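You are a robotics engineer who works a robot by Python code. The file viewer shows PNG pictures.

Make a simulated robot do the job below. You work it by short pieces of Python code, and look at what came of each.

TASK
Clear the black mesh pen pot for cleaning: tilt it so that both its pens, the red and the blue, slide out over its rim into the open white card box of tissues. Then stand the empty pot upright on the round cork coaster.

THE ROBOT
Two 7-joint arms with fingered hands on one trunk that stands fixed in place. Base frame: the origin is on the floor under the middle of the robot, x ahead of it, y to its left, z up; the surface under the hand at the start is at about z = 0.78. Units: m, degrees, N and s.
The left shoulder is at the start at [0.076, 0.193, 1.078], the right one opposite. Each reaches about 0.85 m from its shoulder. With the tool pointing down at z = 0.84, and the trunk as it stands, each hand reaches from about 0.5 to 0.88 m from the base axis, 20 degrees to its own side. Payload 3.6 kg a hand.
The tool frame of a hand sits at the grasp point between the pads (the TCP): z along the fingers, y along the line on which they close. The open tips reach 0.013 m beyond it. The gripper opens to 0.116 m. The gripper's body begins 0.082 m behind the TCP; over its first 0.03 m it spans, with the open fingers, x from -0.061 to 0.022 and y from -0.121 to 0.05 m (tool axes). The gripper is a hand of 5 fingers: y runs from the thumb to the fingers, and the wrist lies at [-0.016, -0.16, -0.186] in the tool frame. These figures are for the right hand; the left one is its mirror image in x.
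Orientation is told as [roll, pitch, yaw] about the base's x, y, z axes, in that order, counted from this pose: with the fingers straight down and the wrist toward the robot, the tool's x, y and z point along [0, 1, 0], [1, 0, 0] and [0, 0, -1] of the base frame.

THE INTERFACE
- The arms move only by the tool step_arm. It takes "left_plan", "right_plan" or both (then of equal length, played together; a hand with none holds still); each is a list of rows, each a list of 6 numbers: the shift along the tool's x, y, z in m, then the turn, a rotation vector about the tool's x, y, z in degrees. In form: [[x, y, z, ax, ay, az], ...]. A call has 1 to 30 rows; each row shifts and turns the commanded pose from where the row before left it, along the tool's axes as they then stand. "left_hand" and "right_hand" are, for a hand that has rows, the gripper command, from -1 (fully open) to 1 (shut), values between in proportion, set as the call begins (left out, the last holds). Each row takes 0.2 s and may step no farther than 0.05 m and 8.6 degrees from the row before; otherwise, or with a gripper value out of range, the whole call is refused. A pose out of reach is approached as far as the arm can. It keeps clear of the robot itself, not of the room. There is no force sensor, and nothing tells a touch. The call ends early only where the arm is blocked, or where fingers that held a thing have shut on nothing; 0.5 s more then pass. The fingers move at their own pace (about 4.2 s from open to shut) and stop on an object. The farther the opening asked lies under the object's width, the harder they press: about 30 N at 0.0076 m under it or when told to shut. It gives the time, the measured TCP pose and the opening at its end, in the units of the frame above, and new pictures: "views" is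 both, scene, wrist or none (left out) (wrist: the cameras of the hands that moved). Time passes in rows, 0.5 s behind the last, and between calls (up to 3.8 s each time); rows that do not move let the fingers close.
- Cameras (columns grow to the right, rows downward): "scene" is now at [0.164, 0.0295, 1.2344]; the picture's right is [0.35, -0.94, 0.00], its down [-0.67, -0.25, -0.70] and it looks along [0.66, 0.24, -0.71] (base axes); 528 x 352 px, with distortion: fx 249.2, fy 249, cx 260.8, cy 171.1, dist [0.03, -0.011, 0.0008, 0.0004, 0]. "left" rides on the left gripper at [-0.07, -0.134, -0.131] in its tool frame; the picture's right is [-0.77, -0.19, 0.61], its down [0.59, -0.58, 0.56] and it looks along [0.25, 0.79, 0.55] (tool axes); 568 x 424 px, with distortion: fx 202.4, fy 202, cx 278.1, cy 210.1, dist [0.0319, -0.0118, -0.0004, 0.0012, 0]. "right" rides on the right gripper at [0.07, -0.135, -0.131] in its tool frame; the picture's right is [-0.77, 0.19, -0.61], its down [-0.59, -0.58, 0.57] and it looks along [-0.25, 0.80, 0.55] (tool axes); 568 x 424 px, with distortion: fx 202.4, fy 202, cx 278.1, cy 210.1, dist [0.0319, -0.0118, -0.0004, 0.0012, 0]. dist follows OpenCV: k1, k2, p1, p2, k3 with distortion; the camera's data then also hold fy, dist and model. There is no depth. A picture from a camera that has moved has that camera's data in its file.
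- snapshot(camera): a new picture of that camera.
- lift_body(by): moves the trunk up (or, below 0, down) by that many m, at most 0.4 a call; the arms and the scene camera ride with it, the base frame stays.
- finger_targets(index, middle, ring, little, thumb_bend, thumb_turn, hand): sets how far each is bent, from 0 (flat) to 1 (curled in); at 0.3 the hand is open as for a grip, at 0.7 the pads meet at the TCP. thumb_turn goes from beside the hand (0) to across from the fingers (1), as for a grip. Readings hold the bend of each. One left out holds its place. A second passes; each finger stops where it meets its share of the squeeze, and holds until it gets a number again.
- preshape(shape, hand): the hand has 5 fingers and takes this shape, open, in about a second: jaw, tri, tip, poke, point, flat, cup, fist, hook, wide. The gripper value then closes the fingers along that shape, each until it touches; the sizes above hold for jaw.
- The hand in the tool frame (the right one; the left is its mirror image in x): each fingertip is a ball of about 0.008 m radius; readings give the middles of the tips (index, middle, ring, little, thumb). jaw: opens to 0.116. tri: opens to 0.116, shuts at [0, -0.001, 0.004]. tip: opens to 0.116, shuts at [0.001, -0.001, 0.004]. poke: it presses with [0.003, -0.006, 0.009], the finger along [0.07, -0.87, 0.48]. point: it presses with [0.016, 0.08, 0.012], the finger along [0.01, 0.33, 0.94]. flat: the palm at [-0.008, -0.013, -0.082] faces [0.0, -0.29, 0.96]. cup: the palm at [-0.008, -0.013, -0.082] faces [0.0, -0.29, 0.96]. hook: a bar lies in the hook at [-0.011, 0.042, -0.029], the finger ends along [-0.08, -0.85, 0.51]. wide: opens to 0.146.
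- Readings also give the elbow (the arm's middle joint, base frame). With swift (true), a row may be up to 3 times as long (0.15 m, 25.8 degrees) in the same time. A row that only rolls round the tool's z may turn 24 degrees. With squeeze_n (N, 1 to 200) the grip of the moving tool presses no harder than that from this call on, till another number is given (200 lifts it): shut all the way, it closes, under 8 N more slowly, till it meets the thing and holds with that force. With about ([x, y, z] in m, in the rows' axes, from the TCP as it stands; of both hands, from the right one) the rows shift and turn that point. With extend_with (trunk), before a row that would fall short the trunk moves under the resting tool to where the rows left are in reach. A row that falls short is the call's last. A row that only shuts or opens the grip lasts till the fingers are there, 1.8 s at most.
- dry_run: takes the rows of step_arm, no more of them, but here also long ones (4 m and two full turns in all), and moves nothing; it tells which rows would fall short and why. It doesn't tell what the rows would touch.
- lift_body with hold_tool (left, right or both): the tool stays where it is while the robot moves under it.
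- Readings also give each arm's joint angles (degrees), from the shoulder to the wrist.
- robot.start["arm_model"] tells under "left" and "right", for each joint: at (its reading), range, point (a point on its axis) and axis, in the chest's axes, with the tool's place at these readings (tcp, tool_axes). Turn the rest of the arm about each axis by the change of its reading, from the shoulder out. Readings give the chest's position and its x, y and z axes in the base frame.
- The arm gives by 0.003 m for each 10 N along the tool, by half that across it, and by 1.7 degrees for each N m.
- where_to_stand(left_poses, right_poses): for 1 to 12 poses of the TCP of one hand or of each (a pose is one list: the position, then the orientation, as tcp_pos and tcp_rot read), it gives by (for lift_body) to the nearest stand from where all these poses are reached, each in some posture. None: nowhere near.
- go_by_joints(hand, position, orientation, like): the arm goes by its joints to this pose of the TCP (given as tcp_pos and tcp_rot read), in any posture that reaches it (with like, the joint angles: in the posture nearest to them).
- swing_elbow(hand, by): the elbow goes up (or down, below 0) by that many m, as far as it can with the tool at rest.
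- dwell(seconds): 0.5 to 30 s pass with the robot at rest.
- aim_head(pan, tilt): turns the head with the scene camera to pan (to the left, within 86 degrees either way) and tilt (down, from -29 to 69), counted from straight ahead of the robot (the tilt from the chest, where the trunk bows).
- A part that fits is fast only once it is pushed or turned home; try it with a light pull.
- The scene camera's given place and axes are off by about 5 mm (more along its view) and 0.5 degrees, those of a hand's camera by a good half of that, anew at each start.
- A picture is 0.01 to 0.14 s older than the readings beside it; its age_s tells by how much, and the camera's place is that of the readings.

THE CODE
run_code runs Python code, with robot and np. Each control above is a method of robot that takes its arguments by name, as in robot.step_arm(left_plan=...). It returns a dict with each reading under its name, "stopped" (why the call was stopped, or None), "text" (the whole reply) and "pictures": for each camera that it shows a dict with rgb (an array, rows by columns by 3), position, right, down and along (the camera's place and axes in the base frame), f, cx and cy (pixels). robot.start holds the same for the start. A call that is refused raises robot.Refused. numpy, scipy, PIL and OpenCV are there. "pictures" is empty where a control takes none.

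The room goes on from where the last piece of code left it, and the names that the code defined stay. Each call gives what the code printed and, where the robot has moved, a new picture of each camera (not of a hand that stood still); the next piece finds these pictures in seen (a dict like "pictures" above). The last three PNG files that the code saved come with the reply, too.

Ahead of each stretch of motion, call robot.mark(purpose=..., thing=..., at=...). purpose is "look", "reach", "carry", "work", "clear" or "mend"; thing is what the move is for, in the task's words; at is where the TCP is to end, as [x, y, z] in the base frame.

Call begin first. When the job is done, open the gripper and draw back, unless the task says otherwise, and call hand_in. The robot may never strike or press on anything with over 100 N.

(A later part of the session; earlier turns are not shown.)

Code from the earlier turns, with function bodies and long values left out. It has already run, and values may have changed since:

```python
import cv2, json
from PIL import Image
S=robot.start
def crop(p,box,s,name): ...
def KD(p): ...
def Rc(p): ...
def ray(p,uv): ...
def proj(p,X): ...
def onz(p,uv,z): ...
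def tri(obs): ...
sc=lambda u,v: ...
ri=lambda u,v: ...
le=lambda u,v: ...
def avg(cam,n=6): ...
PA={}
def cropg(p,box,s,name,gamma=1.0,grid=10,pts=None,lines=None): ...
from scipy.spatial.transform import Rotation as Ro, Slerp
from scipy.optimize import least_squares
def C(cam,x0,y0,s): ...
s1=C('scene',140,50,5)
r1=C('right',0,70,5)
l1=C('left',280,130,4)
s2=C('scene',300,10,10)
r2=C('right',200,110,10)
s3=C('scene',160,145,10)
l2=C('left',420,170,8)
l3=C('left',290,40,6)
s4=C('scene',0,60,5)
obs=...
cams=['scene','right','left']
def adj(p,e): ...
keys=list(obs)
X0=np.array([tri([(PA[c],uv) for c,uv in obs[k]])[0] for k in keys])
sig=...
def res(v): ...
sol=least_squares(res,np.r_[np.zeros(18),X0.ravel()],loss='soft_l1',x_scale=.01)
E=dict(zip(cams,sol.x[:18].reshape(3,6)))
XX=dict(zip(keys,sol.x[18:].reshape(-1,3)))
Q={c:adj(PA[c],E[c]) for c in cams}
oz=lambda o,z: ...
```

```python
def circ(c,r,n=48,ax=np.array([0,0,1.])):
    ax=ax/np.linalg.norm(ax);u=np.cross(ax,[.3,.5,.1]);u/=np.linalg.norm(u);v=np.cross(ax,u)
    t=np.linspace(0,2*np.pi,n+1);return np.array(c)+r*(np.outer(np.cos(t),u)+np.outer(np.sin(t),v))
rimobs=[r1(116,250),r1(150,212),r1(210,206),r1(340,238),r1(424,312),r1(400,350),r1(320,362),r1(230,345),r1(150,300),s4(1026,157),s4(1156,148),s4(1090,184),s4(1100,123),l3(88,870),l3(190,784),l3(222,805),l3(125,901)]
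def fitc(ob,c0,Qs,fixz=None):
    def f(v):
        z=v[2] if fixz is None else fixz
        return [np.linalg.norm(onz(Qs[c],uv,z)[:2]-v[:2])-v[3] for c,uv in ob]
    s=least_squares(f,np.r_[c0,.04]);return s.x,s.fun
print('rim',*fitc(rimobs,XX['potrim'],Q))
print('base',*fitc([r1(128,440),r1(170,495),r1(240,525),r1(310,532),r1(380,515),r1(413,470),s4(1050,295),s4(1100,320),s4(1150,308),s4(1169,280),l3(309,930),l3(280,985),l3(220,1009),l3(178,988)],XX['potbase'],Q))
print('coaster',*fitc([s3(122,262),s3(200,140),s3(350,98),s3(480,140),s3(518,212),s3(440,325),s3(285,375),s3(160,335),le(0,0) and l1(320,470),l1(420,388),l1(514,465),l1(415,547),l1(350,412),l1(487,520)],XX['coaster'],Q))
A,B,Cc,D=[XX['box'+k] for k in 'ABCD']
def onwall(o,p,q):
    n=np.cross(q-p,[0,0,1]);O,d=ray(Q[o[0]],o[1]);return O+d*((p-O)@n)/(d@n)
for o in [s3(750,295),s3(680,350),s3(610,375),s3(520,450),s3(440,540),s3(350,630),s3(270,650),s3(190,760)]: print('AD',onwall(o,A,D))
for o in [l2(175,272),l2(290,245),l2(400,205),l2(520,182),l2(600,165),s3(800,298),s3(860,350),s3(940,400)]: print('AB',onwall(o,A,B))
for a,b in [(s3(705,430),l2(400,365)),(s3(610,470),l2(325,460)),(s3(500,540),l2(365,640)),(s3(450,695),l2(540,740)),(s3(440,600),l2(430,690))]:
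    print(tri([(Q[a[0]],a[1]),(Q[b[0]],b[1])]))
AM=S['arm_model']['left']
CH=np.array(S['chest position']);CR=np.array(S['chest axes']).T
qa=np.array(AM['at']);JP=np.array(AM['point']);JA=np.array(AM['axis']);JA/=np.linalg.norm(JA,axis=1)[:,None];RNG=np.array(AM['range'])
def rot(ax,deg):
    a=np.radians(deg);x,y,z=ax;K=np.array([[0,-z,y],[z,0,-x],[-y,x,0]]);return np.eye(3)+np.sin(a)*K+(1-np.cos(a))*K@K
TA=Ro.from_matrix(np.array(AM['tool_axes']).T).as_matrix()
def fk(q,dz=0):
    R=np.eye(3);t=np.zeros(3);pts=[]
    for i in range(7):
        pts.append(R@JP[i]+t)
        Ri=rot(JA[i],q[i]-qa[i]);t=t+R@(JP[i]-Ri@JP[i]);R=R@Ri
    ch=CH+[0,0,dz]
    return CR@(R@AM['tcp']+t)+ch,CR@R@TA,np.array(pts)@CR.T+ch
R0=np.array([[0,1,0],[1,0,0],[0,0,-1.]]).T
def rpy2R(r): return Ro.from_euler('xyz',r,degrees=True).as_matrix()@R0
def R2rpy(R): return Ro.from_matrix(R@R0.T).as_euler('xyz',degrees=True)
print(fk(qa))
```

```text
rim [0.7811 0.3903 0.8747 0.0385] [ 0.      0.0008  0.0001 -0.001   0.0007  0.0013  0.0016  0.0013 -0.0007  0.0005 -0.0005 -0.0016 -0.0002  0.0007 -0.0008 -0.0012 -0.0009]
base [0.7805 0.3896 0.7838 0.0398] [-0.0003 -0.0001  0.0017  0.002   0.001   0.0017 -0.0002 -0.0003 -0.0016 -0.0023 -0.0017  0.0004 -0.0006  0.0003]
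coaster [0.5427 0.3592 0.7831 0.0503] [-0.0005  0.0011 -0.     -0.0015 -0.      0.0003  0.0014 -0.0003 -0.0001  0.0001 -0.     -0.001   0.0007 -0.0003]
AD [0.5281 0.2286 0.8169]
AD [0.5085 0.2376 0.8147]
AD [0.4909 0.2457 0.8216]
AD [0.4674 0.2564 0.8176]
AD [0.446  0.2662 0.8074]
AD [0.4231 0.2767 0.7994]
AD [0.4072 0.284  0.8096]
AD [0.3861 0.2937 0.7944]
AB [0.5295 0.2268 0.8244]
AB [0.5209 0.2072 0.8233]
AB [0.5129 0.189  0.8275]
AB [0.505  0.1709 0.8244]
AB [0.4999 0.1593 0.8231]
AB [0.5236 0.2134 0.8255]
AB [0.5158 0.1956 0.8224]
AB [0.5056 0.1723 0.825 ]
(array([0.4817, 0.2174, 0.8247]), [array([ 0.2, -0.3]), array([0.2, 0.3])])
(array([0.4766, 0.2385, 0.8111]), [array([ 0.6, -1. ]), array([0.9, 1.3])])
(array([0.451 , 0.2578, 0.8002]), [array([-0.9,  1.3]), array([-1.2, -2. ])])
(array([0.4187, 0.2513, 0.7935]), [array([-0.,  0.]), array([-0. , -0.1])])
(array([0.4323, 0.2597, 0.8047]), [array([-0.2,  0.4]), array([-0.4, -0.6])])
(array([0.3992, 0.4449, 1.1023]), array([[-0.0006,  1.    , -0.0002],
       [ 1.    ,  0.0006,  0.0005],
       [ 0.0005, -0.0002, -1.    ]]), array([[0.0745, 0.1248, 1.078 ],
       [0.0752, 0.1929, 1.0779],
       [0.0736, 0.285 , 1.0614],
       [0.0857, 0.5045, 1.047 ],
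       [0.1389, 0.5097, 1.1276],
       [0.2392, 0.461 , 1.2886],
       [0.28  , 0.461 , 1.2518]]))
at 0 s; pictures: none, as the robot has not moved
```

```python
POT=np.array([0.780,0.390,0.780]);PH=0.096;PR=0.040
COA=np.array([0.541,0.358,0.785])
NW=np.array([0.701,0.713,0]);DW=0.872
def ik(p,R,q0,dz=0,w=0.002,marg=3):
    q0=np.clip(q0,RNG[:,0]+marg+.01,RNG[:,1]-marg-.01)
    def f(q):
        pp,RR,_=fk(q,dz);return np.r_[(pp-p)*100,Ro.from_matrix(RR@R.T).as_rotvec()*20,w*(q-q0)]
    s=least_squares(f,q0,bounds=(RNG[:,0]+marg,RNG[:,1]-marg),max_nfev=40,xtol=1e-5,ftol=1e-5)
    return s.x,np.linalg.norm(s.fun[:6])
def seg(a,b,r,n=4): return [np.r_[np.array(a)+(np.array(b)-a)*t,r] for t in np.linspace(0,1,n)]
def handS(h):
    L=[]
    for x,z in [(-.009,.005),(.01,.004),(.028,0),(.044,-.02)]:
        L+=seg([x,h,z],[x+.002,h*.5+.042,-.04+z*.3],.009)+seg([x+.002,h*.5+.042,-.04+z*.3],[x+.003,.04,-.078],.011,3)
    L+=seg([0,-h,.004],[0,-h*.6-.037,-.04],.009)+seg([0,-h*.6-.037,-.04],[0,-.06,-.1],.017)
    for x in (0,.04): L+=seg([x,.03,-.09],[x,-.09,-.12],.021,5)
    L+=seg([.016,-.09,-.123],[.016,-.16,-.186],.042,3)
    L+=[np.array([-.07,-.134,-.131,.025])]
    return np.array(L)
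BC=(A+B+Cc+D)/4;BU=(Cc+D-A-B);BU[2]=0;BU/=np.linalg.norm(BU);BV=np.cross([0,0,1],BU)
print('box',BC,BU,np.degrees(np.arctan2(BU[1],BU[0])),[( (x-BC)@BU,(x-BC)@BV) for x in (A,B,Cc,D)])
def dbox(P,c,u,h):
    v=np.cross([0,0,1],u);d=np.abs((P-c)@np.array([u,v,[0,0,1]]).T)-h
    return np.linalg.norm(np.maximum(d,0),axis=1)+np.minimum(d.max(1),0)
def dcap(P,a,b,r):
    a=np.array(a);b=np.array(b);t=np.clip((P-a)@(b-a)/((b-a)@(b-a)),0,1);return np.linalg.norm(P-a-np.outer(t,b-a),axis=1)-r
def clear(Sp,dz=0):
    P,r=Sp[:,:3],Sp[:,3];o={}
    o['wall']=DW-P@NW
    o['table']=dbox(P,np.array([0.44,0.46,0.39]),NW,[.225,.5,.39])
    o['box']=dbox(P,np.r_[BC[:2],.809],BU,[.088,.043,.029])
    o['met']=np.min([dbox(P,np.array([.682,.086,z]),NW,[w,w,.02]) for z,w in zip(np.linspace(.8,.975,8),np.linspace(.055,.02,8))],0)
    o['bottle']=dcap(P,[.872,.207,.8],[.872,.207,1.02],.05)
    o['mug']=dcap(P,[.5445,.5816,.8],[.5445,.5816,.85],.047)
    o['rhand']=dcap(P,[.6,-.01,1.17+dz],[.44,-.011,1.3+dz],.09)
    o['body']=dcap(P,[0.0,0,.75+dz],[.08,0,1.25+dz],.13)
    return {k:round(float((v-r).min()),3) for k,v in o.items()}
def world(p,R,Sp): return np.c_[Sp[:,:3]@R.T+p,Sp[:,3]]
def armS(q,dz=0):
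    j=fk(q,dz)[2];return np.array(seg(j[3],j[5],.048,7))
def graspR(s,th,al):
    th,al=np.radians([th,al]);z=np.array([np.cos(th)*np.cos(al),np.sin(th)*np.cos(al),-np.sin(al)])
    y=s*np.array([-np.sin(th),np.cos(th),0]);return np.array([np.cross(y,z),y,z]).T
rng=np.random.default_rng(0)
def iks(p,R,dz=0,n=8):
    out=[]
    for i in range(n):
        q0=qa if i==0 else rng.uniform(RNG[:,0],RNG[:,1])*.7
        q,e=ik(p,R,q0,dz)
        if e<.05: out.append(q)
    return out
import time;t0=time.time()
for s,ths,als in [(1,(10,20,30),(20,35,50)),(-1,(30,45,60),(20,30,45))]:
  for th in ths:
    for al in als:
        R=graspR(s,th,al);p=POT+[0,0,.06];qs=iks(p,R,n=5)
        w=p+R@[.016,-.16,-.186]
        c=clear(world(p,R,handS(.06)))
        print(s,th,al,'wrist',w,round(np.linalg.norm(w-[.076,.193,1.078]),3),{k:v for k,v in c.items() if v<.05},[np.round(q) for q in qs[:2]])
print(time.time()-t0)
for s,th,al in [(1,20,35),(1,10,35),(-1,45,30)]:
    print(robot.where_to_stand(left_poses=[list(map(float,np.r_[POT+[0,0,.06],R2rpy(graspR(s,th,al))]))]))
```

```text
box [0.438  0.2285 0.8368] [-0.9092  0.4163  0.    ] 155.40133362744606 [(np.float64(-0.08388789560455916), np.float64(-0.03754292114037786)), (np.float64(-0.08512350497431508), np.float64(0.0375429211403779)), (np.float64(0.08499550007904429), np.float64(0.03764485299277937)), (np.float64(0.08401590049982989), np.float64(-0.03764485299277937))]
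1 10 20 wrist [0.6303 0.2011 0.8886] 0.586 {'wall': -0.003, 'table': 0.016, 'met': 0.033} [array([ 59.,  23., -18.,  48., -42., -74., 160.]), array([ 59.,  24., -20.,  48., 139.,  74., -19.])]
1 10 35 wrist [0.6487 0.2044 0.9336] 0.591 {'wall': -0.004, 'table': 0.026, 'met': 0.036} [array([ 64.,  24., -16.,  46., -33., -79., 142.]), array([ 71.,  -1.,  51.,  47., -92., -54., 129.])]
1 10 50 wrist [0.678  0.2095 0.9722] 0.611 {'wall': -0.005, 'table': 0.033, 'met': 0.044, 'bottle': 0.034} [array([ 74.,  24., -18.,  32., -22., -80., 130.]), array([ 79.,   7.,  48.,  32.,  95.,  66., -61.])]
1 20 20 wrist [0.6653 0.178  0.8886] 0.619 {'wall': 0.005, 'table': 0.016, 'met': -0.004} [array([76., 12., 18., 12., 97., 68., -6.]), array([80.,  7., 70., 14., 46., 63., -5.])]
1 20 35 wrist [0.6829 0.1844 0.9336] 0.624 {'wall': 0.004, 'table': 0.026, 'met': 0.009, 'bottle': 0.039} []
1 20 50 wrist [0.7109 0.1946 0.9722] 0.644 {'wall': 0.003, 'table': 0.033, 'met': 0.035, 'bottle': 0.013} []
1 30 20 wrist [0.7039 0.1613 0.8886] 0.657 {'wall': 0.015, 'table': 0.016, 'met': -0.013, 'bottle': 0.037} []
1 30 35 wrist [0.7201 0.1707 0.9336] 0.66 {'wall': 0.013, 'table': 0.026, 'met': 0.012, 'bottle': 0.015} []
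1 30 50 wrist [0.7458 0.1855 0.9722] 0.678 {'wall': 0.012, 'table': 0.033, 'met': 0.048, 'bottle': -0.002} []
-1 30 20 wrist [0.5534 0.4439 0.9187] 0.562 {'wall': 0.019, 'table': 0.014} [array([  43.,   40.,    7.,   58.,   87.,  -39., -132.]), array([  43.,   43.,    2.,   58.,   92.,  -36., -132.])]
-1 30 30 wrist [0.5674 0.452  0.9469] 0.571 {'wall': 0.019, 'table': 0.04} [array([  48.,   41.,    8.,   55.,   80.,  -47., -120.]), array([ 68.,  68., -73.,  56.,   4.,  20.,  18.])]
-1 30 45 wrist [0.5959 0.4685 0.9828] 0.596 {'wall': 0.019, 'table': 0.041} [array([  59.,   43.,    9.,   40.,   75.,  -59., -111.]), array([  63.,   58.,  -38.,   41.,  121.,  -43., -114.])]
-1 45 20 wrist [0.5471 0.3834 0.9187] 0.533 {'wall': 0.029, 'table': 0.014} [array([ 40.,  48., -13.,  71.,  45., -19., -70.]), array([ 66.,  69., -77.,  72., -42., -16.,  63.])]
-1 45 30 wrist [0.5586 0.3949 0.9469] 0.539 {'wall': 0.025, 'table': 0.04} [array([ 43.,  43.,  -3.,  69.,  54., -33., -79.]), array([ 45.,  29.,  19.,  69.,  44., -45., -96.])]
-1 45 45 wrist [0.5819 0.4181 0.9828] 0.562 {'wall': 0.019, 'table': 0.041} [array([ 50.,  44.,   0.,  60.,  60., -47., -79.]), array([ 51.,  38.,  11.,  60.,  53., -52., -83.])]
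-1 60 20 wrist [0.5568 0.3234 0.9187] 0.523 {'wall': 0.014, 'table': 0.014} [array([ 42.,  38.,  -9.,  75.,   1., -32., -35.]), array([ 42.,  41., -14.,  75.,  -0., -32., -29.])]
-1 60 30 wrist [0.5649 0.3374 0.9469] 0.526 {'wall': 0.01, 'table': 0.04} [array([ 44.,  40.,  -8.,  74.,  16., -37., -40.]), array([ 44.,  38.,  -5.,  74.,  16., -38., -43.])]
-1 60 45 wrist [0.5813 0.3659 0.9828] 0.543 {'wall': 0.004, 'table': 0.041} [array([ 49.,  42.,  -5.,  68.,  34., -45., -46.]), array([ 76.,  68., -78.,  69.,  39., -20.,  10.])]
3.3709962368011475
{'stopped': None, 'text': 'by: -0.2', 'by': -0.2, 'pictures': {}}
{'stopped': None, 'text': 'by: -0.2', 'by': -0.2, 'pictures': {}}
{'stopped': None, 'text': 'by: -0.2', 'by': -0.2, 'pictures': {}}
at 0 s; pictures: scene
```

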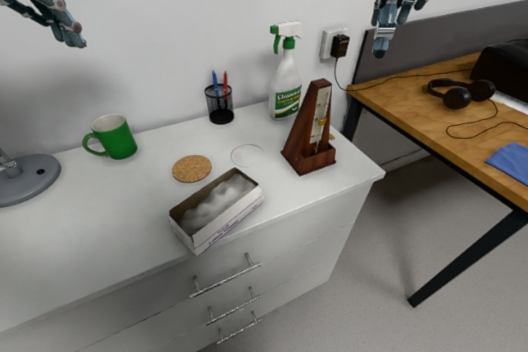

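```python
AL=30;GH=0.040
RG=graspR(-1,45,AL);PG=POT+[0,0,GH]-NW*0.001
a_t=RG.T@[0,0,1];base_t=RG.T@(POT-PG);rim_t=base_t+a_t*PH
n_t=np.array([np.sin(np.radians(AL)),0,np.cos(np.radians(AL))])
print(a_t,rim_t,R2rpy(RG))
def pourpose(u,beta,psi,lip,r=0.037):
    # psi: side of the pot that is lowest; 0 = away from palm, +90 = fingers' side
    b=np.radians(beta);d=u*np.cos(b)-np.array([0,0,1])*np.sin(b);low=-u*np.sin(b)-np.array([0,0,1])*np.cos(b)
    nn=n_t-a_t*(n_t@a_t);nn/=np.linalg.norm(nn);yy=np.cross(nn,a_t)
    l_t=nn*np.cos(np.radians(psi))+yy*np.sin(np.radians(psi))
    R=np.array([d,low,np.cross(d,low)]).T@np.array([a_t,l_t,np.cross(a_t,l_t)])
    return lip-R@(rim_t+r*l_t),R
qg,e=ik(PG,RG,qa);print(np.round(qg),e,clear(world(PG,RG,handS(.067))))
for sgn in (1,-1):
  u=BU*sgn
  for psi in (-30,0,30,60,90):
    q=qg
    for beta,s,z in [(0,0.02,.875),(40,0.03,.86),(35,-.085,.86)]:
        lip=np.r_[BC[:2],z]+u*s
        p,R=pourpose(u,beta,psi,lip);q,e=ik(p,R,q)
        if e>.05:
            qs=iks(p,R,n=6)
            if qs:q=qs[0];e=-1
        c=clear(np.r_[world(p,R,handS(.046)),armS(q)])
        print(sgn,psi,beta,s,'e%.2f'%e,np.round(q),'el',fk(q)[2][3].round(2),'wr',fk(q)[2][5].round(2),{k:v for k,v in c.items() if v<.05})
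```

```text
[ 0.866  0.    -0.5  ] [ 0.049  -0.     -0.0271] [ 60.   0. -45.]
[ 42.  43.  -5.  67.  55. -30. -81.] 0.004558716845305475 {'wall': 0.026, 'table': 0.02, 'box': 0.128, 'met': 0.147, 'bottle': 0.061, 'mug': 0.114, 'rhand': 0.342, 'body': 0.483}
1 -30 0 0.02 e0.00 [   2.  -20.  -23.  138.   98.   65. -119.] el [0.06 0.08 0.79] wr [0.28 0.06 0.97] {'box': 0.04, 'body': -0.088}
1 -30 40 0.03 e0.00 [-11.  -2. -29. 139.  86.  63. -56.] el [-0.02  0.17  0.78] wr [0.23 0.09 0.9 ] {'body': -0.026}
1 -30 35 -0.085 e0.00 [ 10. -11. -22. 120.  89.  65. -65.] el [0.1  0.12 0.77] wr [0.34 0.04 0.9 ] {'body': -0.024}
1 0 0 0.02 e1.44 [  32.  -20.   -4.  141.  -64. -104.   44.] el [0.19 0.07 0.81] wr [0.32 0.1  1.07] {'body': 0.015}
1 0 40 0.03 e6.26 [-22. -20. -16. 141. -69. -31. 116.] el [-0.05  0.08  0.81] wr [0.23 0.12 0.89] {'box': 0.044, 'body': -0.093}
1 0 35 -0.085 e0.00 [ 12. -19.  -8. 140. -45. -67.  81.] el [0.1  0.08 0.79] wr [0.31 0.11 0.99] {'box': 0.045, 'body': -0.05}
1 30 0 0.02 e0.01 [  49.   69.  -20.  140.   63. -112.  148.] el [0.25 0.45 1.02] wr [0.35 0.2  1.13] {'box': 0.031}
1 30 40 0.03 e6.16 [-49.  89.  36. 141.  18. -23. 169.] el [0.02 0.5  1.12] wr [0.25 0.35 1.02] {'box': 0.026}
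1 30 35 -0.085 e1.21 [ 23.  35.  -1. 141.  19. -92. 122.] el [0.18 0.36 0.83] wr [0.33 0.22 1.04] {'table': 0.011, 'box': 0.026}
1 60 0 0.02 e0.00 [ 33.  74.  -2. 124.  88. -93. 137.] el [0.19 0.48 1.01] wr [0.4  0.31 1.13] {'box': 0.016}
1 60 40 0.03 e0.00 [ -8.  40.  35. 140.  78. -70. 104.] el [0.01 0.41 0.86] wr [0.25 0.37 1.02] {'box': -0.0}
1 60 35 -0.085 e0.00 [ 19.  42.  14. 128.  62. -77. 116.] el [0.16 0.4  0.86] wr [0.37 0.32 1.04] {'table': 0.029, 'box': -0.0}
1 90 0 0.02 e0.00 [ 45.  96. -41. 107. -44.  62. -73.] el [0.17 0.49 1.12] wr [0.44 0.4  1.07] {'box': -0.002}
1 90 40 0.03 e0.00 [  33.  112.  -62.  117.   22.   43. -169.] el [0.12 0.49 1.18] wr [0.32 0.45 0.98] {'table': 0.043, 'box': -0.015}
1 90 35 -0.085 e0.00 [  61.   94.  -72.  105.   -5.   34. -133.] el [0.19 0.49 1.12] wr [0.44 0.4  0.99] {'table': 0.042, 'box': -0.01}
-1 -30 0 0.02 e2.46 [  69.   70.  -68.   69.  161. -112.  -86.] el [0.29 0.43 1.05] wr [0.57 0.39 0.98] {'box': 0.04}
-1 -30 40 0.03 e6.18 [  58.   59.  -50.   60.  161. -112.  -38.] el [0.3  0.4  0.99] wr [0.58 0.38 0.93] {}
-1 -30 35 -0.085 e4.47 [  46.   73.  -47.   80.  161. -112.  -49.] el [0.23 0.46 1.01] wr [0.5  0.42 0.93] {}
-1 0 0 0.02 e0.00 [  68.   70.  -50.   79.  137. -112.  -66.] el [0.29 0.43 1.06] wr [0.57 0.34 1.07] {}
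-1 0 40 0.03 e5.74 [  97.   57. -107.   61.  161. -112.  -60.] el [0.36 0.35 1.12] wr [0.63 0.3  1.02] {'box': 0.044}
-1 0 35 -0.085 e0.57 [ 100.   69. -119.   79.  161. -112.  -70.] el [0.32 0.4  1.15] wr [0.56 0.34 0.99] {'box': 0.045}
-1 30 0 0.02 e0.00 [  71.   69.  -45.   98.  116. -112.  -44.] el [0.3  0.43 1.07] wr [0.53 0.25 1.13] {'box': 0.031}
-1 30 40 0.03 e2.70 [ 116.   37. -142.   58.  161. -112.  -74.] el [0.4  0.24 1.18] wr [0.65 0.18 1.04] {'box': 0.026, 'met': 0.037}
-1 30 35 -0.085 e0.00 [ 124.   55. -144.   90.  154.  -99.  -70.] el [0.35 0.32 1.23] wr [0.56 0.24 1.04] {'box': 0.026}
-1 60 0 0.02 e0.00 [  87.   67.  -65.  112.  102. -112.  -24.] el [0.33 0.4  1.11] wr [0.48 0.15 1.13] {'box': 0.016}
-1 60 40 0.03 e0.01 [ 118.   27. -141.   62.  144. -112.  -66.] el [0.4  0.18 1.18] wr [0.63 0.08 1.02] {'box': -0.0, 'met': -0.01, 'rhand': 0.027}
-1 60 35 -0.085 e0.00 [ 131.   44. -144.  103.  140.  -91.  -52.] el [0.36 0.25 1.26] wr [0.51 0.14 1.04] {'box': -0.0}
-1 90 0 0.02 e0.00 [ 106.   55.  -95.  117.   94. -112.   -3.] el [0.37 0.32 1.17] wr [0.44 0.06 1.07] {'box': -0.002}
-1 90 40 0.03 e0.00 [ 118.   24. -132.   78.  120. -112.  -45.] el [0.4  0.16 1.17] wr [0.55 0.01 0.98] {'table': 0.043, 'box': -0.015, 'rhand': 0.036}
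-1 90 35 -0.085 e0.00 [ 125.   36. -134.  113.  121.  -97.  -24.] el [0.38 0.22 1.23] wr [0.44 0.06 0.99] {'table': 0.042, 'box': -0.01}
at 0 s; pictures: none, as the robot has not moved
```

```python
def pose6(p,R): return [float(x) for x in np.r_[p,R2rpy(R)]]
for psi in (15,30,40):
    L=[pose6(*pourpose(BU,b,psi,np.r_[BC[:2],z]+BU*s)) for b,s,z in [(-30,-.02,.92),(0,-.01,.87),(20,0,.853),(40,.02,.85),(55,.02,.855),(40,-.085,.87)]]
    print(psi,robot.where_to_stand(left_poses=L)['text'],robot.where_to_stand(left_poses=L[:4]+L[5:])['text'])
    for dz in (.1,.15,.2,.25):
        q=np.array([30,50,0,120,60,-80,110.])
        for b,s,z in [(0,-.01,.87),(40,.02,.85),(55,.02,.855),(40,-.085,.87)]:
            p,R=pourpose(BU,b,psi,np.r_[BC[:2],z]+BU*s);q,e=ik(p,R,q,dz)
            c=clear(np.r_[world(p,R,handS(.046)),armS(q,dz)],dz)
            print('  ',dz,b,s,'e%.2f'%e,np.round(q),'el',fk(q,dz)[2][3].round(2),'wr',fk(q,dz)[2][5].round(2),{k:v for k,v in c.items() if v<.06})
cropg(PA['left'],(0,300,340,424),4,'a.png',.7)
cropg(PA['scene'],(0,120,80,220),10,'b.png',.7)
```

```text
15 by: 0.1 by: 0.1
   0.1 0 -0.01 e0.00 [  50.   60.  -50.  136.   28. -112.  150.] el [0.27 0.42 1.07] wr [0.35 0.14 1.1 ] {'box': 0.036}
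   0.1 40 0.02 e1.75 [-23.  -2.  -1. 141.  -9. -37.  94.] el [-0.07  0.18  0.9 ] wr [0.21 0.21 0.97] {'box': 0.025, 'body': 0.011}
   0.1 55 0.02 e0.00 [-30.  -1.   0. 139.  -4. -19.  99.] el [-0.11  0.18  0.92] wr [0.18 0.22 0.94] {'box': 0.027, 'body': 0.017}
   0.1 40 -0.085 e0.00 [  0.  -9.  -2. 136. -18. -56.  90.] el [0.05 0.14 0.87] wr [0.3  0.17 1.01] {'box': 0.045, 'body': -0.028}
   0.15 0 -0.01 e0.00 [  33.   47.  -39.  131.    9. -111.  134.] el [0.22 0.39 1.03] wr [0.35 0.14 1.1 ] {'box': 0.036}
   0.15 40 0.02 e0.00 [ -8.  52. -35. 138. -42. -67. 167.] el [0.02 0.43 1.03] wr [0.2  0.21 0.99] {'box': 0.025}
   0.15 55 0.02 e0.00 [-28.  20. -12. 129. -63. -25. 169.] el [-0.1   0.28  0.98] wr [0.18 0.22 0.94] {'box': 0.027}
   0.15 40 -0.085 e0.00 [  2.  24. -21. 129. -30. -61. 134.] el [0.06 0.31 0.94] wr [0.3  0.17 1.01] {'box': 0.045}
   0.2 0 -0.01 e0.00 [  25.   41.  -37.  125.   -1. -103.  129.] el [0.19 0.37 1.04] wr [0.35 0.14 1.1 ] {'box': 0.036}
   0.2 40 0.02 e0.00 [-11.  45. -33. 128. -49. -57. 169.] el [-0.    0.4   1.06] wr [0.2  0.21 0.99] {'box': 0.025}
   0.2 55 0.02 e0.01 [-28.  -2.   1. 119. -63.  -1. 158.] el [-0.1   0.17  1.02] wr [0.18 0.22 0.94] {'box': 0.027, 'body': 0.012}
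   0.2 40 -0.085 e0.00 [ -4.  10. -13. 120. -33. -45. 125.] el [0.02 0.24 0.97] wr [0.3  0.17 1.01] {'box': 0.045, 'body': 0.059}
   0.25 0 -0.01 e0.00 [ 21.  38. -38. 118.  -6. -95. 129.] el [0.16 0.36 1.08] wr [0.35 0.14 1.1 ] {'box': 0.036}
   0.25 40 0.02 e0.00 [-15.  33. -27. 117. -56. -44. 169.] el [-0.03  0.35  1.08] wr [0.2  0.21 0.99] {'box': 0.025}
   0.25 55 0.02 e0.00 [-24. -12.  10. 107. -53.  13. 141.] el [-0.07  0.13  1.06] wr [0.18 0.22 0.94] {'box': 0.027, 'body': -0.029}
   0.25 40 -0.085 e0.00 [ -6.  -0.  -7. 110. -35. -30. 120.] el [0.01 0.19 1.02] wr [0.3  0.17 1.01] {'box': 0.045, 'body': 0.011}
30 by: 0.1 by: 0.1
   0.1 0 -0.01 e0.00 [  33.   49.  -20.  133.   33. -111.  132.] el [0.23 0.4  1.  ] wr [0.37 0.19 1.12] {'box': 0.026}
   0.1 40 0.02 e1.64 [-21.  36.   0. 141.   6. -41. 125.] el [-0.06  0.37  0.96] wr [0.22 0.28 0.99] {'box': 0.016}
   0.1 55 0.02 e0.00 [-29.  26.   1. 139.   2. -20. 124.] el [-0.11  0.32  0.95] wr [0.18 0.28 0.96] {'box': 0.019}
   0.1 40 -0.085 e0.00 [  4.  27.  -6. 137.   4. -65. 120.] el [0.08 0.33 0.9 ] wr [0.31 0.22 1.03] {'box': 0.036}
   0.15 0 -0.01 e0.00 [  27.   47.  -23.  129.   26. -104.  130.] el [0.2  0.4  1.02] wr [0.37 0.19 1.12] {'box': 0.026}
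   0.15 40 0.02 e0.00 [-21.  35.  -6. 137.  -4. -40. 131.] el [-0.06  0.37  1.  ] wr [0.21 0.26 1.01] {'box': 0.016}
   0.15 55 0.02 e0.00 [-29.  25.  -2. 129.  -8. -12. 131.] el [-0.1   0.31  1.  ] wr [0.18 0.28 0.96] {'box': 0.019}
   0.15 40 -0.085 e0.00 [  0.  27. -10. 130.  -1. -54. 123.] el [0.05 0.33 0.95] wr [0.31 0.22 1.03] {'box': 0.036}
   0.2 0 -0.01 e0.00 [ 23.  43. -25. 124.  19. -97. 128.] el [0.18 0.39 1.05] wr [0.37 0.19 1.12] {'box': 0.026}
   0.2 40 0.02 e0.00 [-21.  31.  -8. 128.  -8. -31. 130.] el [-0.06  0.34  1.04] wr [0.21 0.26 1.01] {'box': 0.016}
   0.2 55 0.02 e0.00 [-27.  20.  -3. 119. -10.  -3. 129.] el [-0.1   0.29  1.03] wr [0.18 0.28 0.96] {'box': 0.019}
   0.2 40 -0.085 e0.00 [ -2.  23. -10. 122.  -4. -44. 121.] el [0.03 0.31 0.99] wr [0.31 0.22 1.03] {'box': 0.036}
   0.25 0 -0.01 e0.00 [ 19.  40. -27. 118.  13. -89. 127.] el [0.16 0.38 1.09] wr [0.37 0.19 1.12] {'box': 0.026}
   0.25 40 0.02 e0.00 [-21.  25.  -9. 118. -10. -22. 126.] el [-0.06  0.32  1.08] wr [0.21 0.26 1.01] {'box': 0.016}
   0.25 55 0.02 e0.00 [-24.  17.  -3. 108. -10.   5. 125.] el [-0.09  0.28  1.07] wr [0.18 0.28 0.96] {'box': 0.019}
   0.25 40 -0.085 e0.00 [ -4.  18. -10. 113.  -6. -34. 119.] el [0.03 0.29 1.03] wr [0.31 0.22 1.03] {'box': 0.036}
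40 by: 0.1 by: 0.1
   0.1 0 -0.01 e0.00 [  32.   53.  -15.  129.   46. -104.  133.] el [0.21 0.42 1.01] wr [0.39 0.22 1.13] {'box': 0.02}
   0.1 40 0.02 e0.30 [-22.  52.   1. 141.  17. -38. 136.] el [-0.03  0.44  1.01] wr [0.22 0.3  1.01] {'box': 0.01}
   0.1 55 0.02 e0.00 [-29.  41.   2. 135.  11. -14. 132.] el [-0.09  0.39  0.99] wr [0.19 0.32 0.96] {'box': 0.013}
   0.1 40 -0.085 e0.00 [  5.  46.  -8. 134.  19. -56. 134.] el [0.09 0.41 0.95] wr [0.32 0.26 1.03] {'box': 0.028}
   0.15 0 -0.01 e0.00 [ 26.  48. -16. 126.  38. -99. 129.] el [0.19 0.41 1.03] wr [0.39 0.22 1.13] {'box': 0.02}
   0.15 40 0.02 e0.00 [-21.  37.   1. 134.  23. -36. 115.] el [-0.06  0.38  1.01] wr [0.22 0.3  1.01] {'box': 0.01}
   0.15 55 0.02 e0.00 [-28.  36.  -1. 126.  23.  -7. 114.] el [-0.09  0.37  1.02] wr [0.19 0.32 0.96] {'box': 0.013}
   0.15 40 -0.085 e0.00 [  1.  34.  -6. 128.  18. -50. 120.] el [0.06 0.36 0.97] wr [0.32 0.26 1.03] {'box': 0.028}
   0.2 0 -0.01 e0.00 [ 21.  45. -19. 121.  32. -92. 126.] el [0.17 0.4  1.06] wr [0.39 0.22 1.13] {'box': 0.02}
   0.2 40 0.02 e0.00 [-21.  37.  -5. 126.  18. -27. 116.] el [-0.05  0.37  1.06] wr [0.22 0.3  1.01] {'box': 0.01}
   0.2 55 0.02 e0.00 [-25.  35.  -6. 117.  18.   0. 116.] el [-0.08  0.36  1.06] wr [0.19 0.32 0.96] {'box': 0.013}
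   0.2 40 -0.085 e0.00 [ -1.  32.  -9. 120.  14. -41. 119.] el [0.05 0.35 1.01] wr [0.32 0.26 1.03] {'box': 0.028}
   0.25 0 -0.01 e0.00 [ 18.  42. -21. 115.  26. -85. 124.] el [0.15 0.39 1.09] wr [0.39 0.22 1.13] {'box': 0.02}
   0.25 40 0.02 e0.00 [-19.  35.  -9. 116.  15. -19. 116.] el [-0.05  0.36  1.1 ] wr [0.22 0.3  1.01] {'box': 0.01}
   0.25 55 0.02 e0.00 [-21.  33. -10. 106.  15.   8. 116.] el [-0.06  0.35  1.1 ] wr [0.19 0.32 0.96] {'box': 0.013}
   0.25 40 -0.085 e0.00 [ -1.  30. -12. 111.  12. -32. 118.] el [0.04 0.34 1.05] wr [0.32 0.26 1.03] {'box': 0.028}
at 0 s; pictures: scene, a.png, b.png
```

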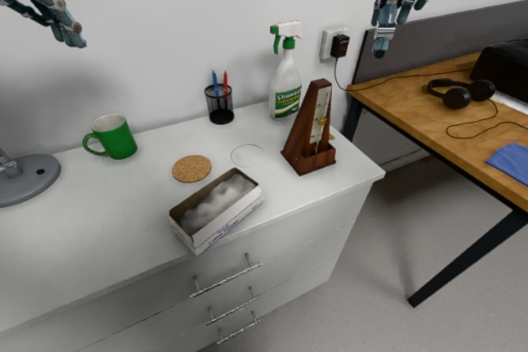

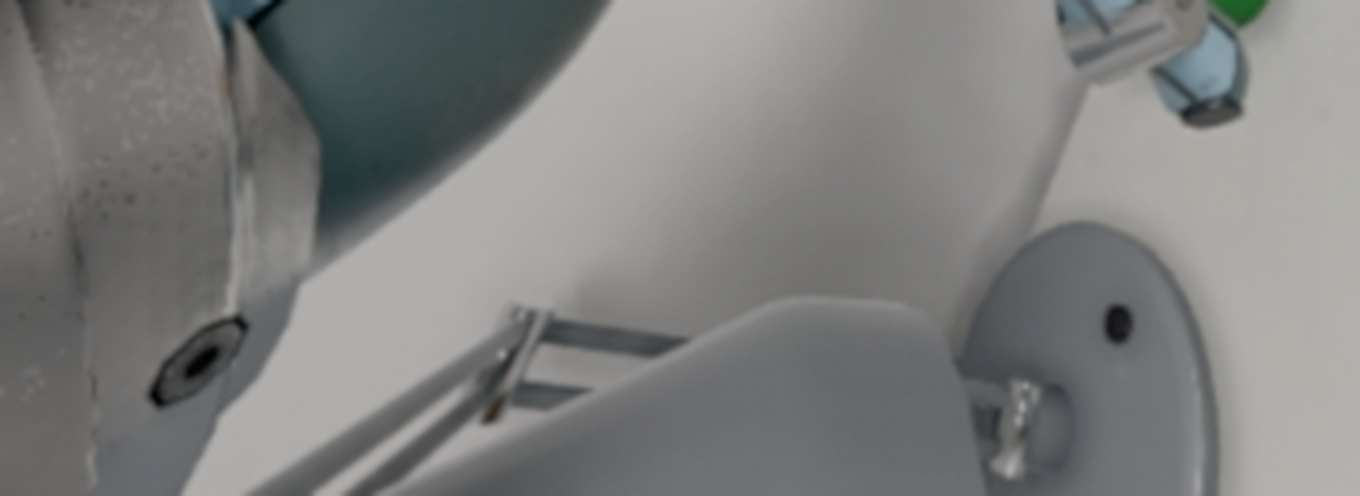

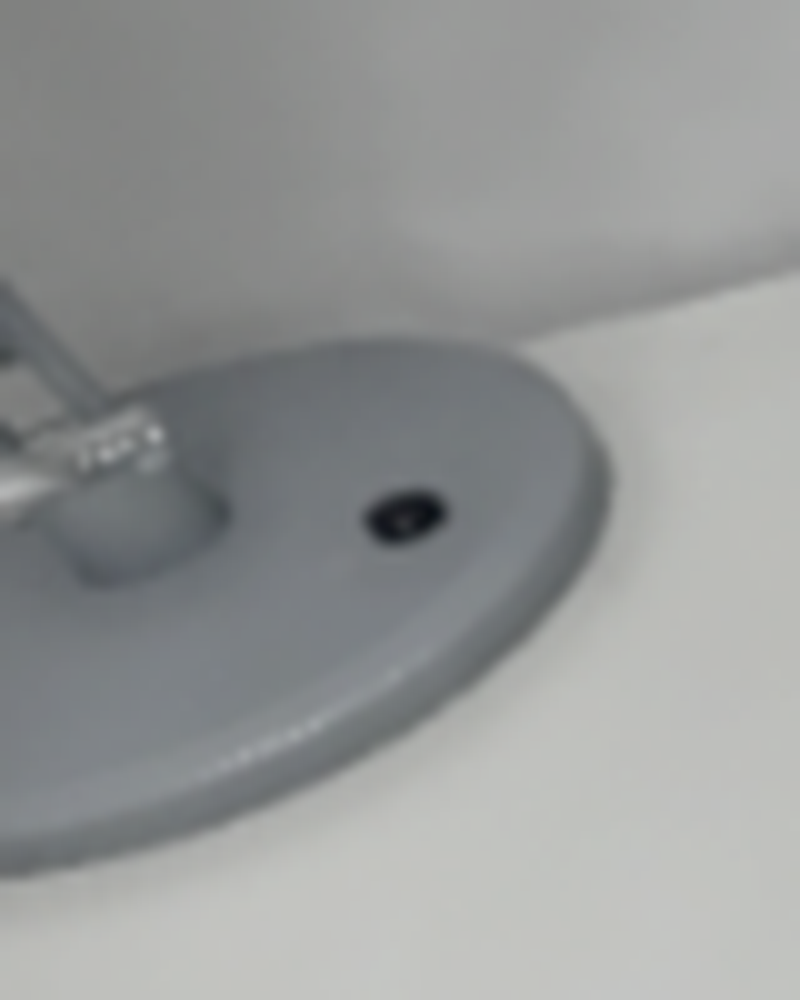

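```python
robot.mark(purpose="look",thing="pen pot, tissue box and the lamp beside the left arm",at=[float(x) for x in S['left_tcp_pos']])
r=robot.aim_head(pan=48,tilt=43)
print(r['text'])
PB,_=avg('scene')
cropg(PB,(0,0,528,352),3,'a.png',.8)
```

```text
time: 1.3
left_tcp_pos: [0.4011, 0.4457, 1.1023]
left_tcp_rot: [0.0, 0.1, 0.0]
left_finger_gap: 0.1161
left_shape: jaw
left_bend: [0.3, 0.3, 0.3, 0.3, 0.3, 0.98]
left_fingertips: [[-0.0092, 0.0667, 0.0042], [0.0097, 0.0653, 0.0046], [0.0277, 0.0659, -0.0003], [0.0447, 0.0665, -0.0207], [-0.0001, -0.0678, 0.0046]]
left_joint angles: [2.0, 79.9, 65.4, 113.4, 87.6, -99.8, 14.6]
left_elbow: [0.0879, 0.5029, 1.0468]
right_tcp_pos: [0.5986, 0.0046, 1.1164]
right_tcp_rot: [0.0, 0.0, 0.0]
right_finger_gap: 0.116
right_shape: jaw
right_bend: [0.3, 0.3, 0.3, 0.3, 0.3, 0.98]
right_fingertips: [[0.0086, 0.0662, 0.0051], [-0.0094, 0.066, 0.0047], [-0.0281, 0.0661, -0.0003], [-0.0439, 0.0667, -0.02], [0.0001, -0.0671, 0.0042]]
right_joint angles: [119.2, 50.7, -68.5, 100.2, -109.9, 89.7, -104.8]
right_elbow: [0.3631, -0.2836, 1.2381]
trunk travel left (down, up): [-0.274, 0.488]
chest position: [0.0553, 0.0005, 1.0816]
chest axes: [[0.9825, -0.0002, -0.1863], [0.0001, 1.0, -0.0003], [0.1863, 0.0003, 0.9825]]
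head pan, tilt: [48.0, 43.0]
at 1 s; pictures: scene, a.png
```

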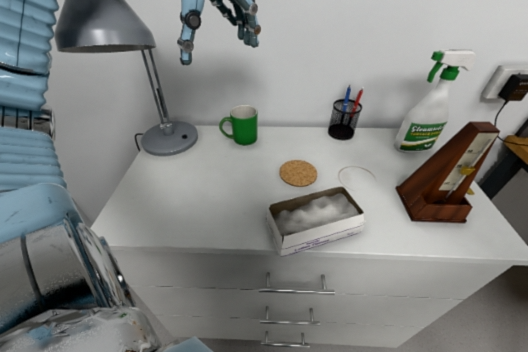

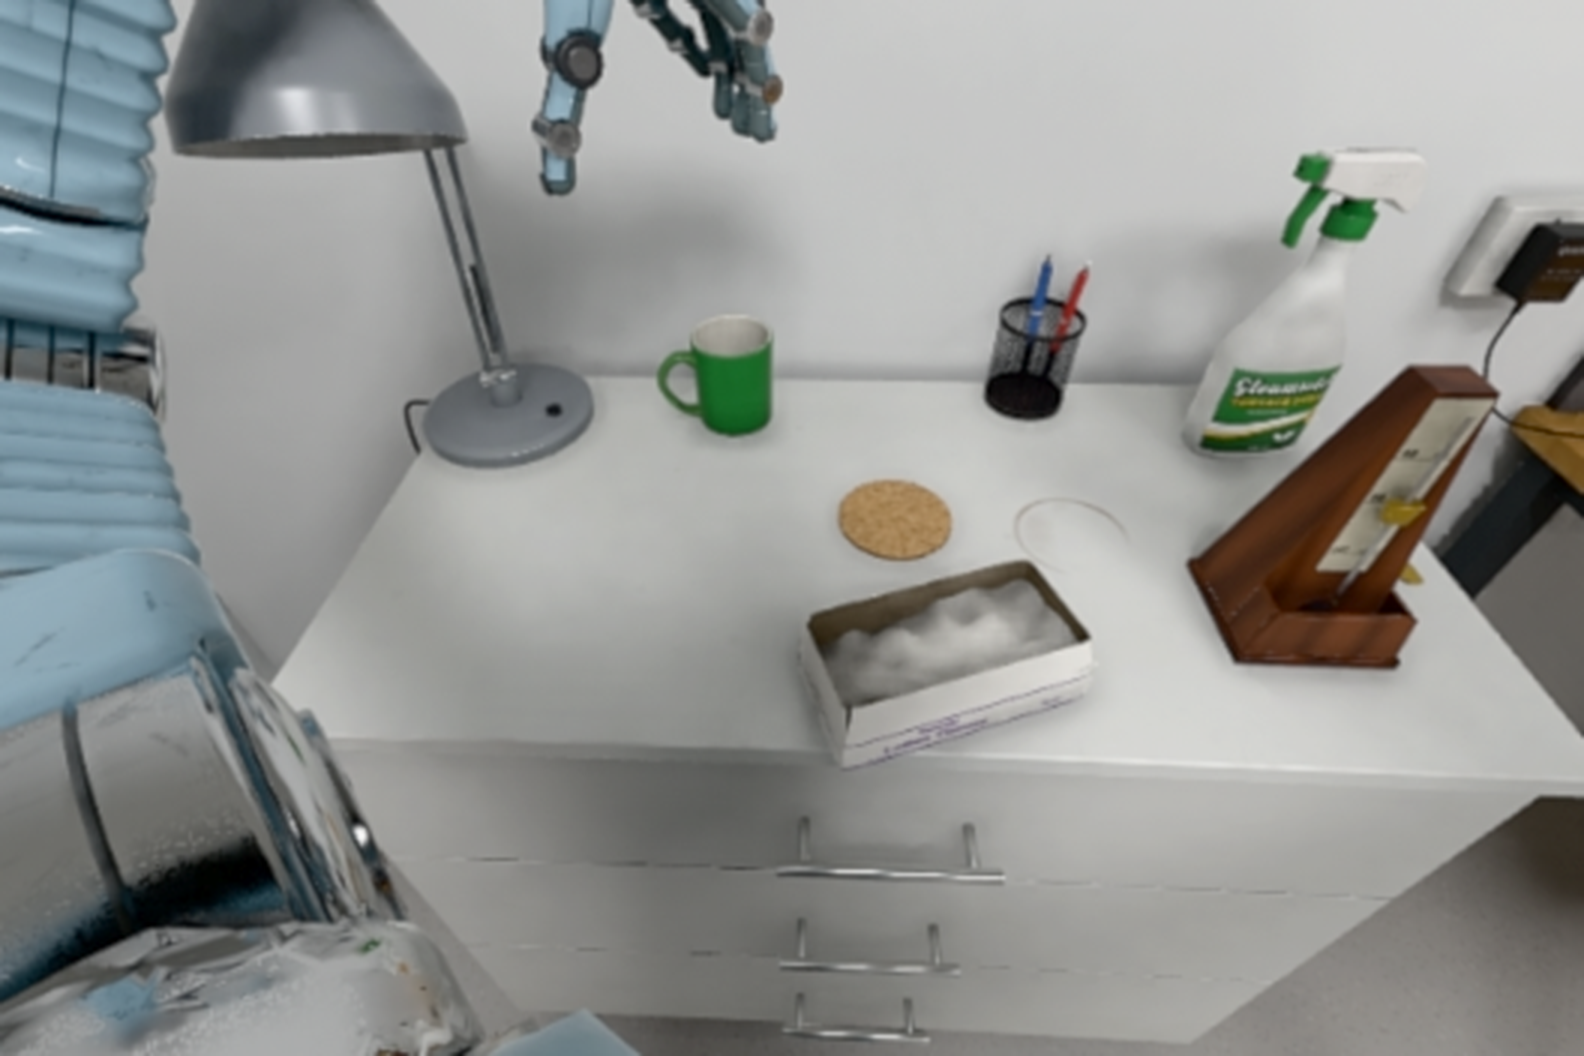

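```python
QB=adj(PB,E['scene']);print(PB['position'])
f3=lambda u,v:np.array([u/3-.5,v/3-.5])
X,e=tri([(QB,f3(467,140)),(Q['left'],np.array([905/4,300+307/4]))]);print('shade right',X,e)
o,d1=ray(QB,f3(467,140));o,d2=ray(QB,f3(172,150));dist=np.linalg.norm(X-o);Xl=o+d2*dist;print(Xl,(X+Xl)/2,np.linalg.norm(X-Xl)/2)
# check of the measures in the new view
L=[circ(POT+[0,0,.003],.04),circ(POT+[0,0,.095],.039),circ(COA-[0,0,.001],.05),np.array([A,B,Cc,D,A])]
tips=np.array(r['left_fingertips'])@rpy2R(r['left_tcp_rot']).T+r['left_tcp_pos']
cropg(QB,(160,10,400,270),5,'a.png',.8,pts=tips,lines=L)
def rows_from(p0,Rs0,poses):
    rows=[];p,R=np.array(p0),Rs0
    for pn,Rn in poses:
        rows.append([float(x) for x in np.r_[R.T@(pn-p),Ro.from_matrix(R.T@Rn).as_rotvec(degrees=True)]]);p,R=pn,Rn
    return rows
def cur(r): return np.array(r['left_tcp_pos']),rpy2R(r['left_tcp_rot'])
p0,Rr=cur(r)
pre=PG-RG[:,2]*.11
d=robot.dry_run(left_plan=rows_from(p0,Rr,[(pre,RG),(PG,RG)]))
print(d)
```

```text
[0.1427 0.0639 1.2377]
shade right [0.3165 0.5079 1.1079] [array([ 0.6, -0.1]), array([-0.4,  1.8])]
[0.1899 0.5409 1.1215] [0.2532 0.5244 1.1147] 0.06579296543680557
{'stopped': None, 'text': 'every row is in reach\nleft fingertips at the last pose, as now bent (base frame): [[0.825, 0.342, 0.811], [0.832, 0.348, 0.827], [0.835, 0.352, 0.845], [0.829, 0.345, 0.869], [0.734, 0.438, 0.819]]', 'every row is in reach': '', 'left fingertips at the last pose, as now bent (base frame)': [[0.825, 0.342, 0.811], [0.832, 0.348, 0.827], [0.835, 0.352, 0.845], [0.829, 0.345, 0.869], [0.734, 0.438, 0.819]], 'pictures': {}}
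at 1 s; pictures: scene, a.png
```

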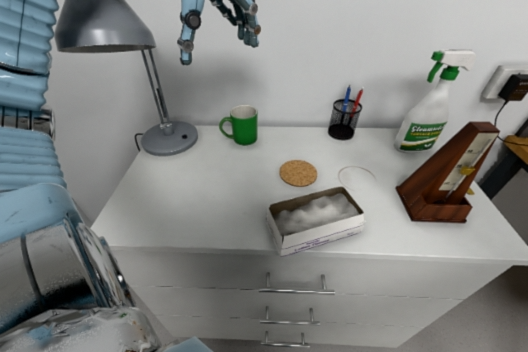

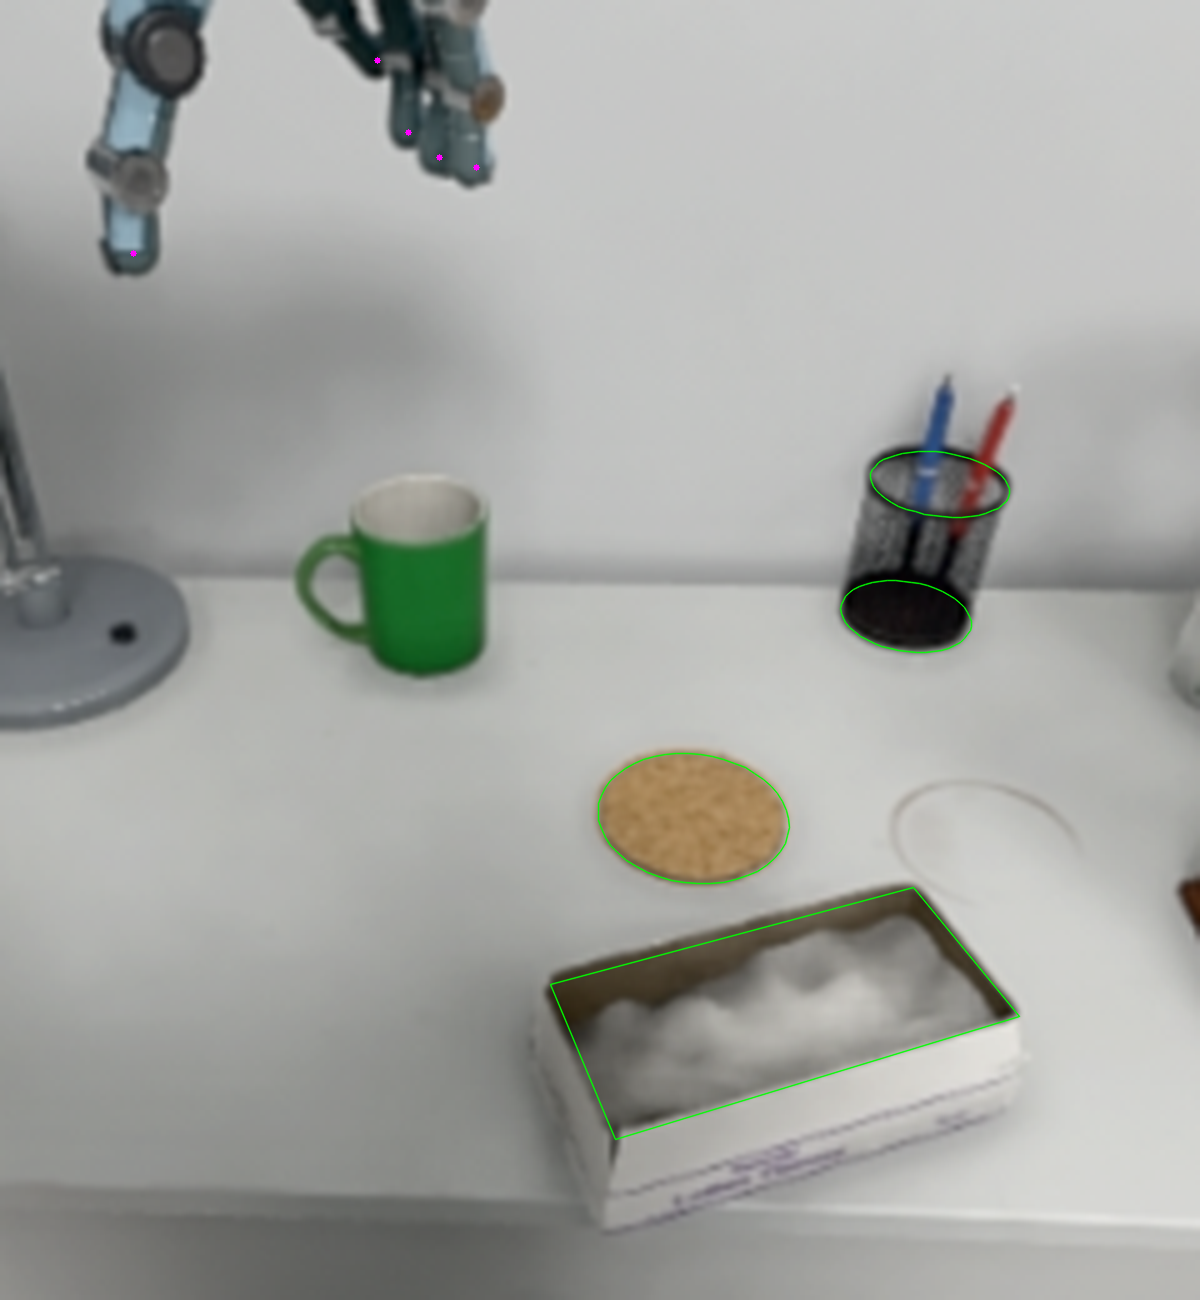

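```python
PL,_=avg('left');QL=adj(PL,E['left'])
f4=lambda u,v:np.array([u/4-.5,300+v/4-.5])
rimS=[f3(*x) for x in [(173,150),(240,139),(320,135),(400,134),(467,140),(420,151),(320,157),(230,158)]]
rimL=[f4(*x) for x in [(905,307),(935,327),(960,370),(975,440),(985,495)]]
def axv(v): a=np.array([v[0],v[1],1.]);return a/np.linalg.norm(a)
def pdist(uv,poly):
    a=poly[:-1];b=poly[1:];t=np.clip(((uv-a)*(b-a)).sum(1)/((b-a)**2).sum(1),0,1);return np.linalg.norm(a+t[:,None]*(b-a)-uv,axis=1).min()
def f(v):
    c=circ(v[:3],v[3],200,axv(v[4:]));a=proj(QB,c);b=proj(QL,c)
    return [pdist(u,a) for u in rimS]+[pdist(u,b) for u in rimL]
for init in ([.25,.53,1.11,.07,.1,.35],[.26,.57,1.1,.075,.2,.3],[.25,.53,1.11,.07,0,.2]):
    s=least_squares(f,init,x_scale=[.01]*4+[.1]*2);print(s.x,np.round(s.fun,1))
    if init[5]==.35: SH=s.x
SHc,SHr,SHa=SH[:3],SH[3],axv(SH[4:])
prof=[(0,SHr),(.025,SHr*.96),(.05,SHr*.78),(.075,SHr*.58),(.1,SHr*.42),(.14,SHr*.4)]
L=[circ(SHc+SHa*h,rr,60,SHa) for h,rr in prof]
cropg(QB,(0,0,264,176),5,'a.png',.8,lines=L)
cropg(QL,(0,280,340,424),4,'b.png',.7,lines=L[:5])
j=fk(np.array(r['left_joint angles']))[2];print(j)
for h,rr in prof:
    c=circ(SHc+SHa*h,rr,60,SHa);print(h,SHc+SHa*h,dcap(c,j[4],j[5],0).min(),dcap(c,j[3],j[4],0).min(),c.min(0),c.max(0))
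```

```text
[0.2558 0.5366 1.1104 0.0689 0.1781 0.3093] [0.3 0.3 0.  0.3 0.7 0.4 0.1 0.1 0.2 0.2 0.6 0.3 0.1]
[0.2617 0.5608 1.1032 0.0685 0.1861 0.3334] [ 2.   0.   0.5  0.6  0.5  0.4  1.   0.8  3.4 11.9  3.6  3.5  8.6]
[0.2604 0.548  1.1085 0.0702 0.1428 0.1594] [0.1 0.3 0.  0.3 1.  0.4 0.3 0.2 1.1 1.1 1.5 0.5 1. ]
[[0.0745 0.1248 1.078 ]
 [0.0752 0.1929 1.0779]
 [0.0736 0.285  1.0615]
 [0.0858 0.5045 1.0472]
 [0.1389 0.5098 1.1279]
 [0.2391 0.4612 1.2889]
 [0.28   0.4612 1.2522]]
0 [0.2558 0.5366 1.1104] 0.047317791141435604 0.053097357665381574 [0.1879 0.4707 1.0872] [0.3237 0.6024 1.1335]
0.025 [0.26   0.5438 1.1339] 0.04575518185700184 0.06544193383825497 [0.1948 0.4807 1.1117] [0.3252 0.607  1.1561]
0.05 [0.2642 0.5511 1.1575] 0.05660836514901599 0.09059672347623118 [0.2113 0.4998 1.1394] [0.3172 0.6025 1.1755]
0.075 [0.2684 0.5584 1.181 ] 0.07146061846762082 0.11794293335615628 [0.229  0.5202 1.1676] [0.3078 0.5966 1.1944]
0.1 [0.2726 0.5657 1.2046] 0.08569823331479895 0.14397958812377407 [0.2441 0.538  1.1948] [0.3011 0.5933 1.2143]
0.14 [0.2793 0.5773 1.2422] 0.09646522745151373 0.17736336078930515 [0.2522 0.551  1.233 ] [0.3065 0.6037 1.2515]
at 1 s; pictures: a.png, b.png
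```

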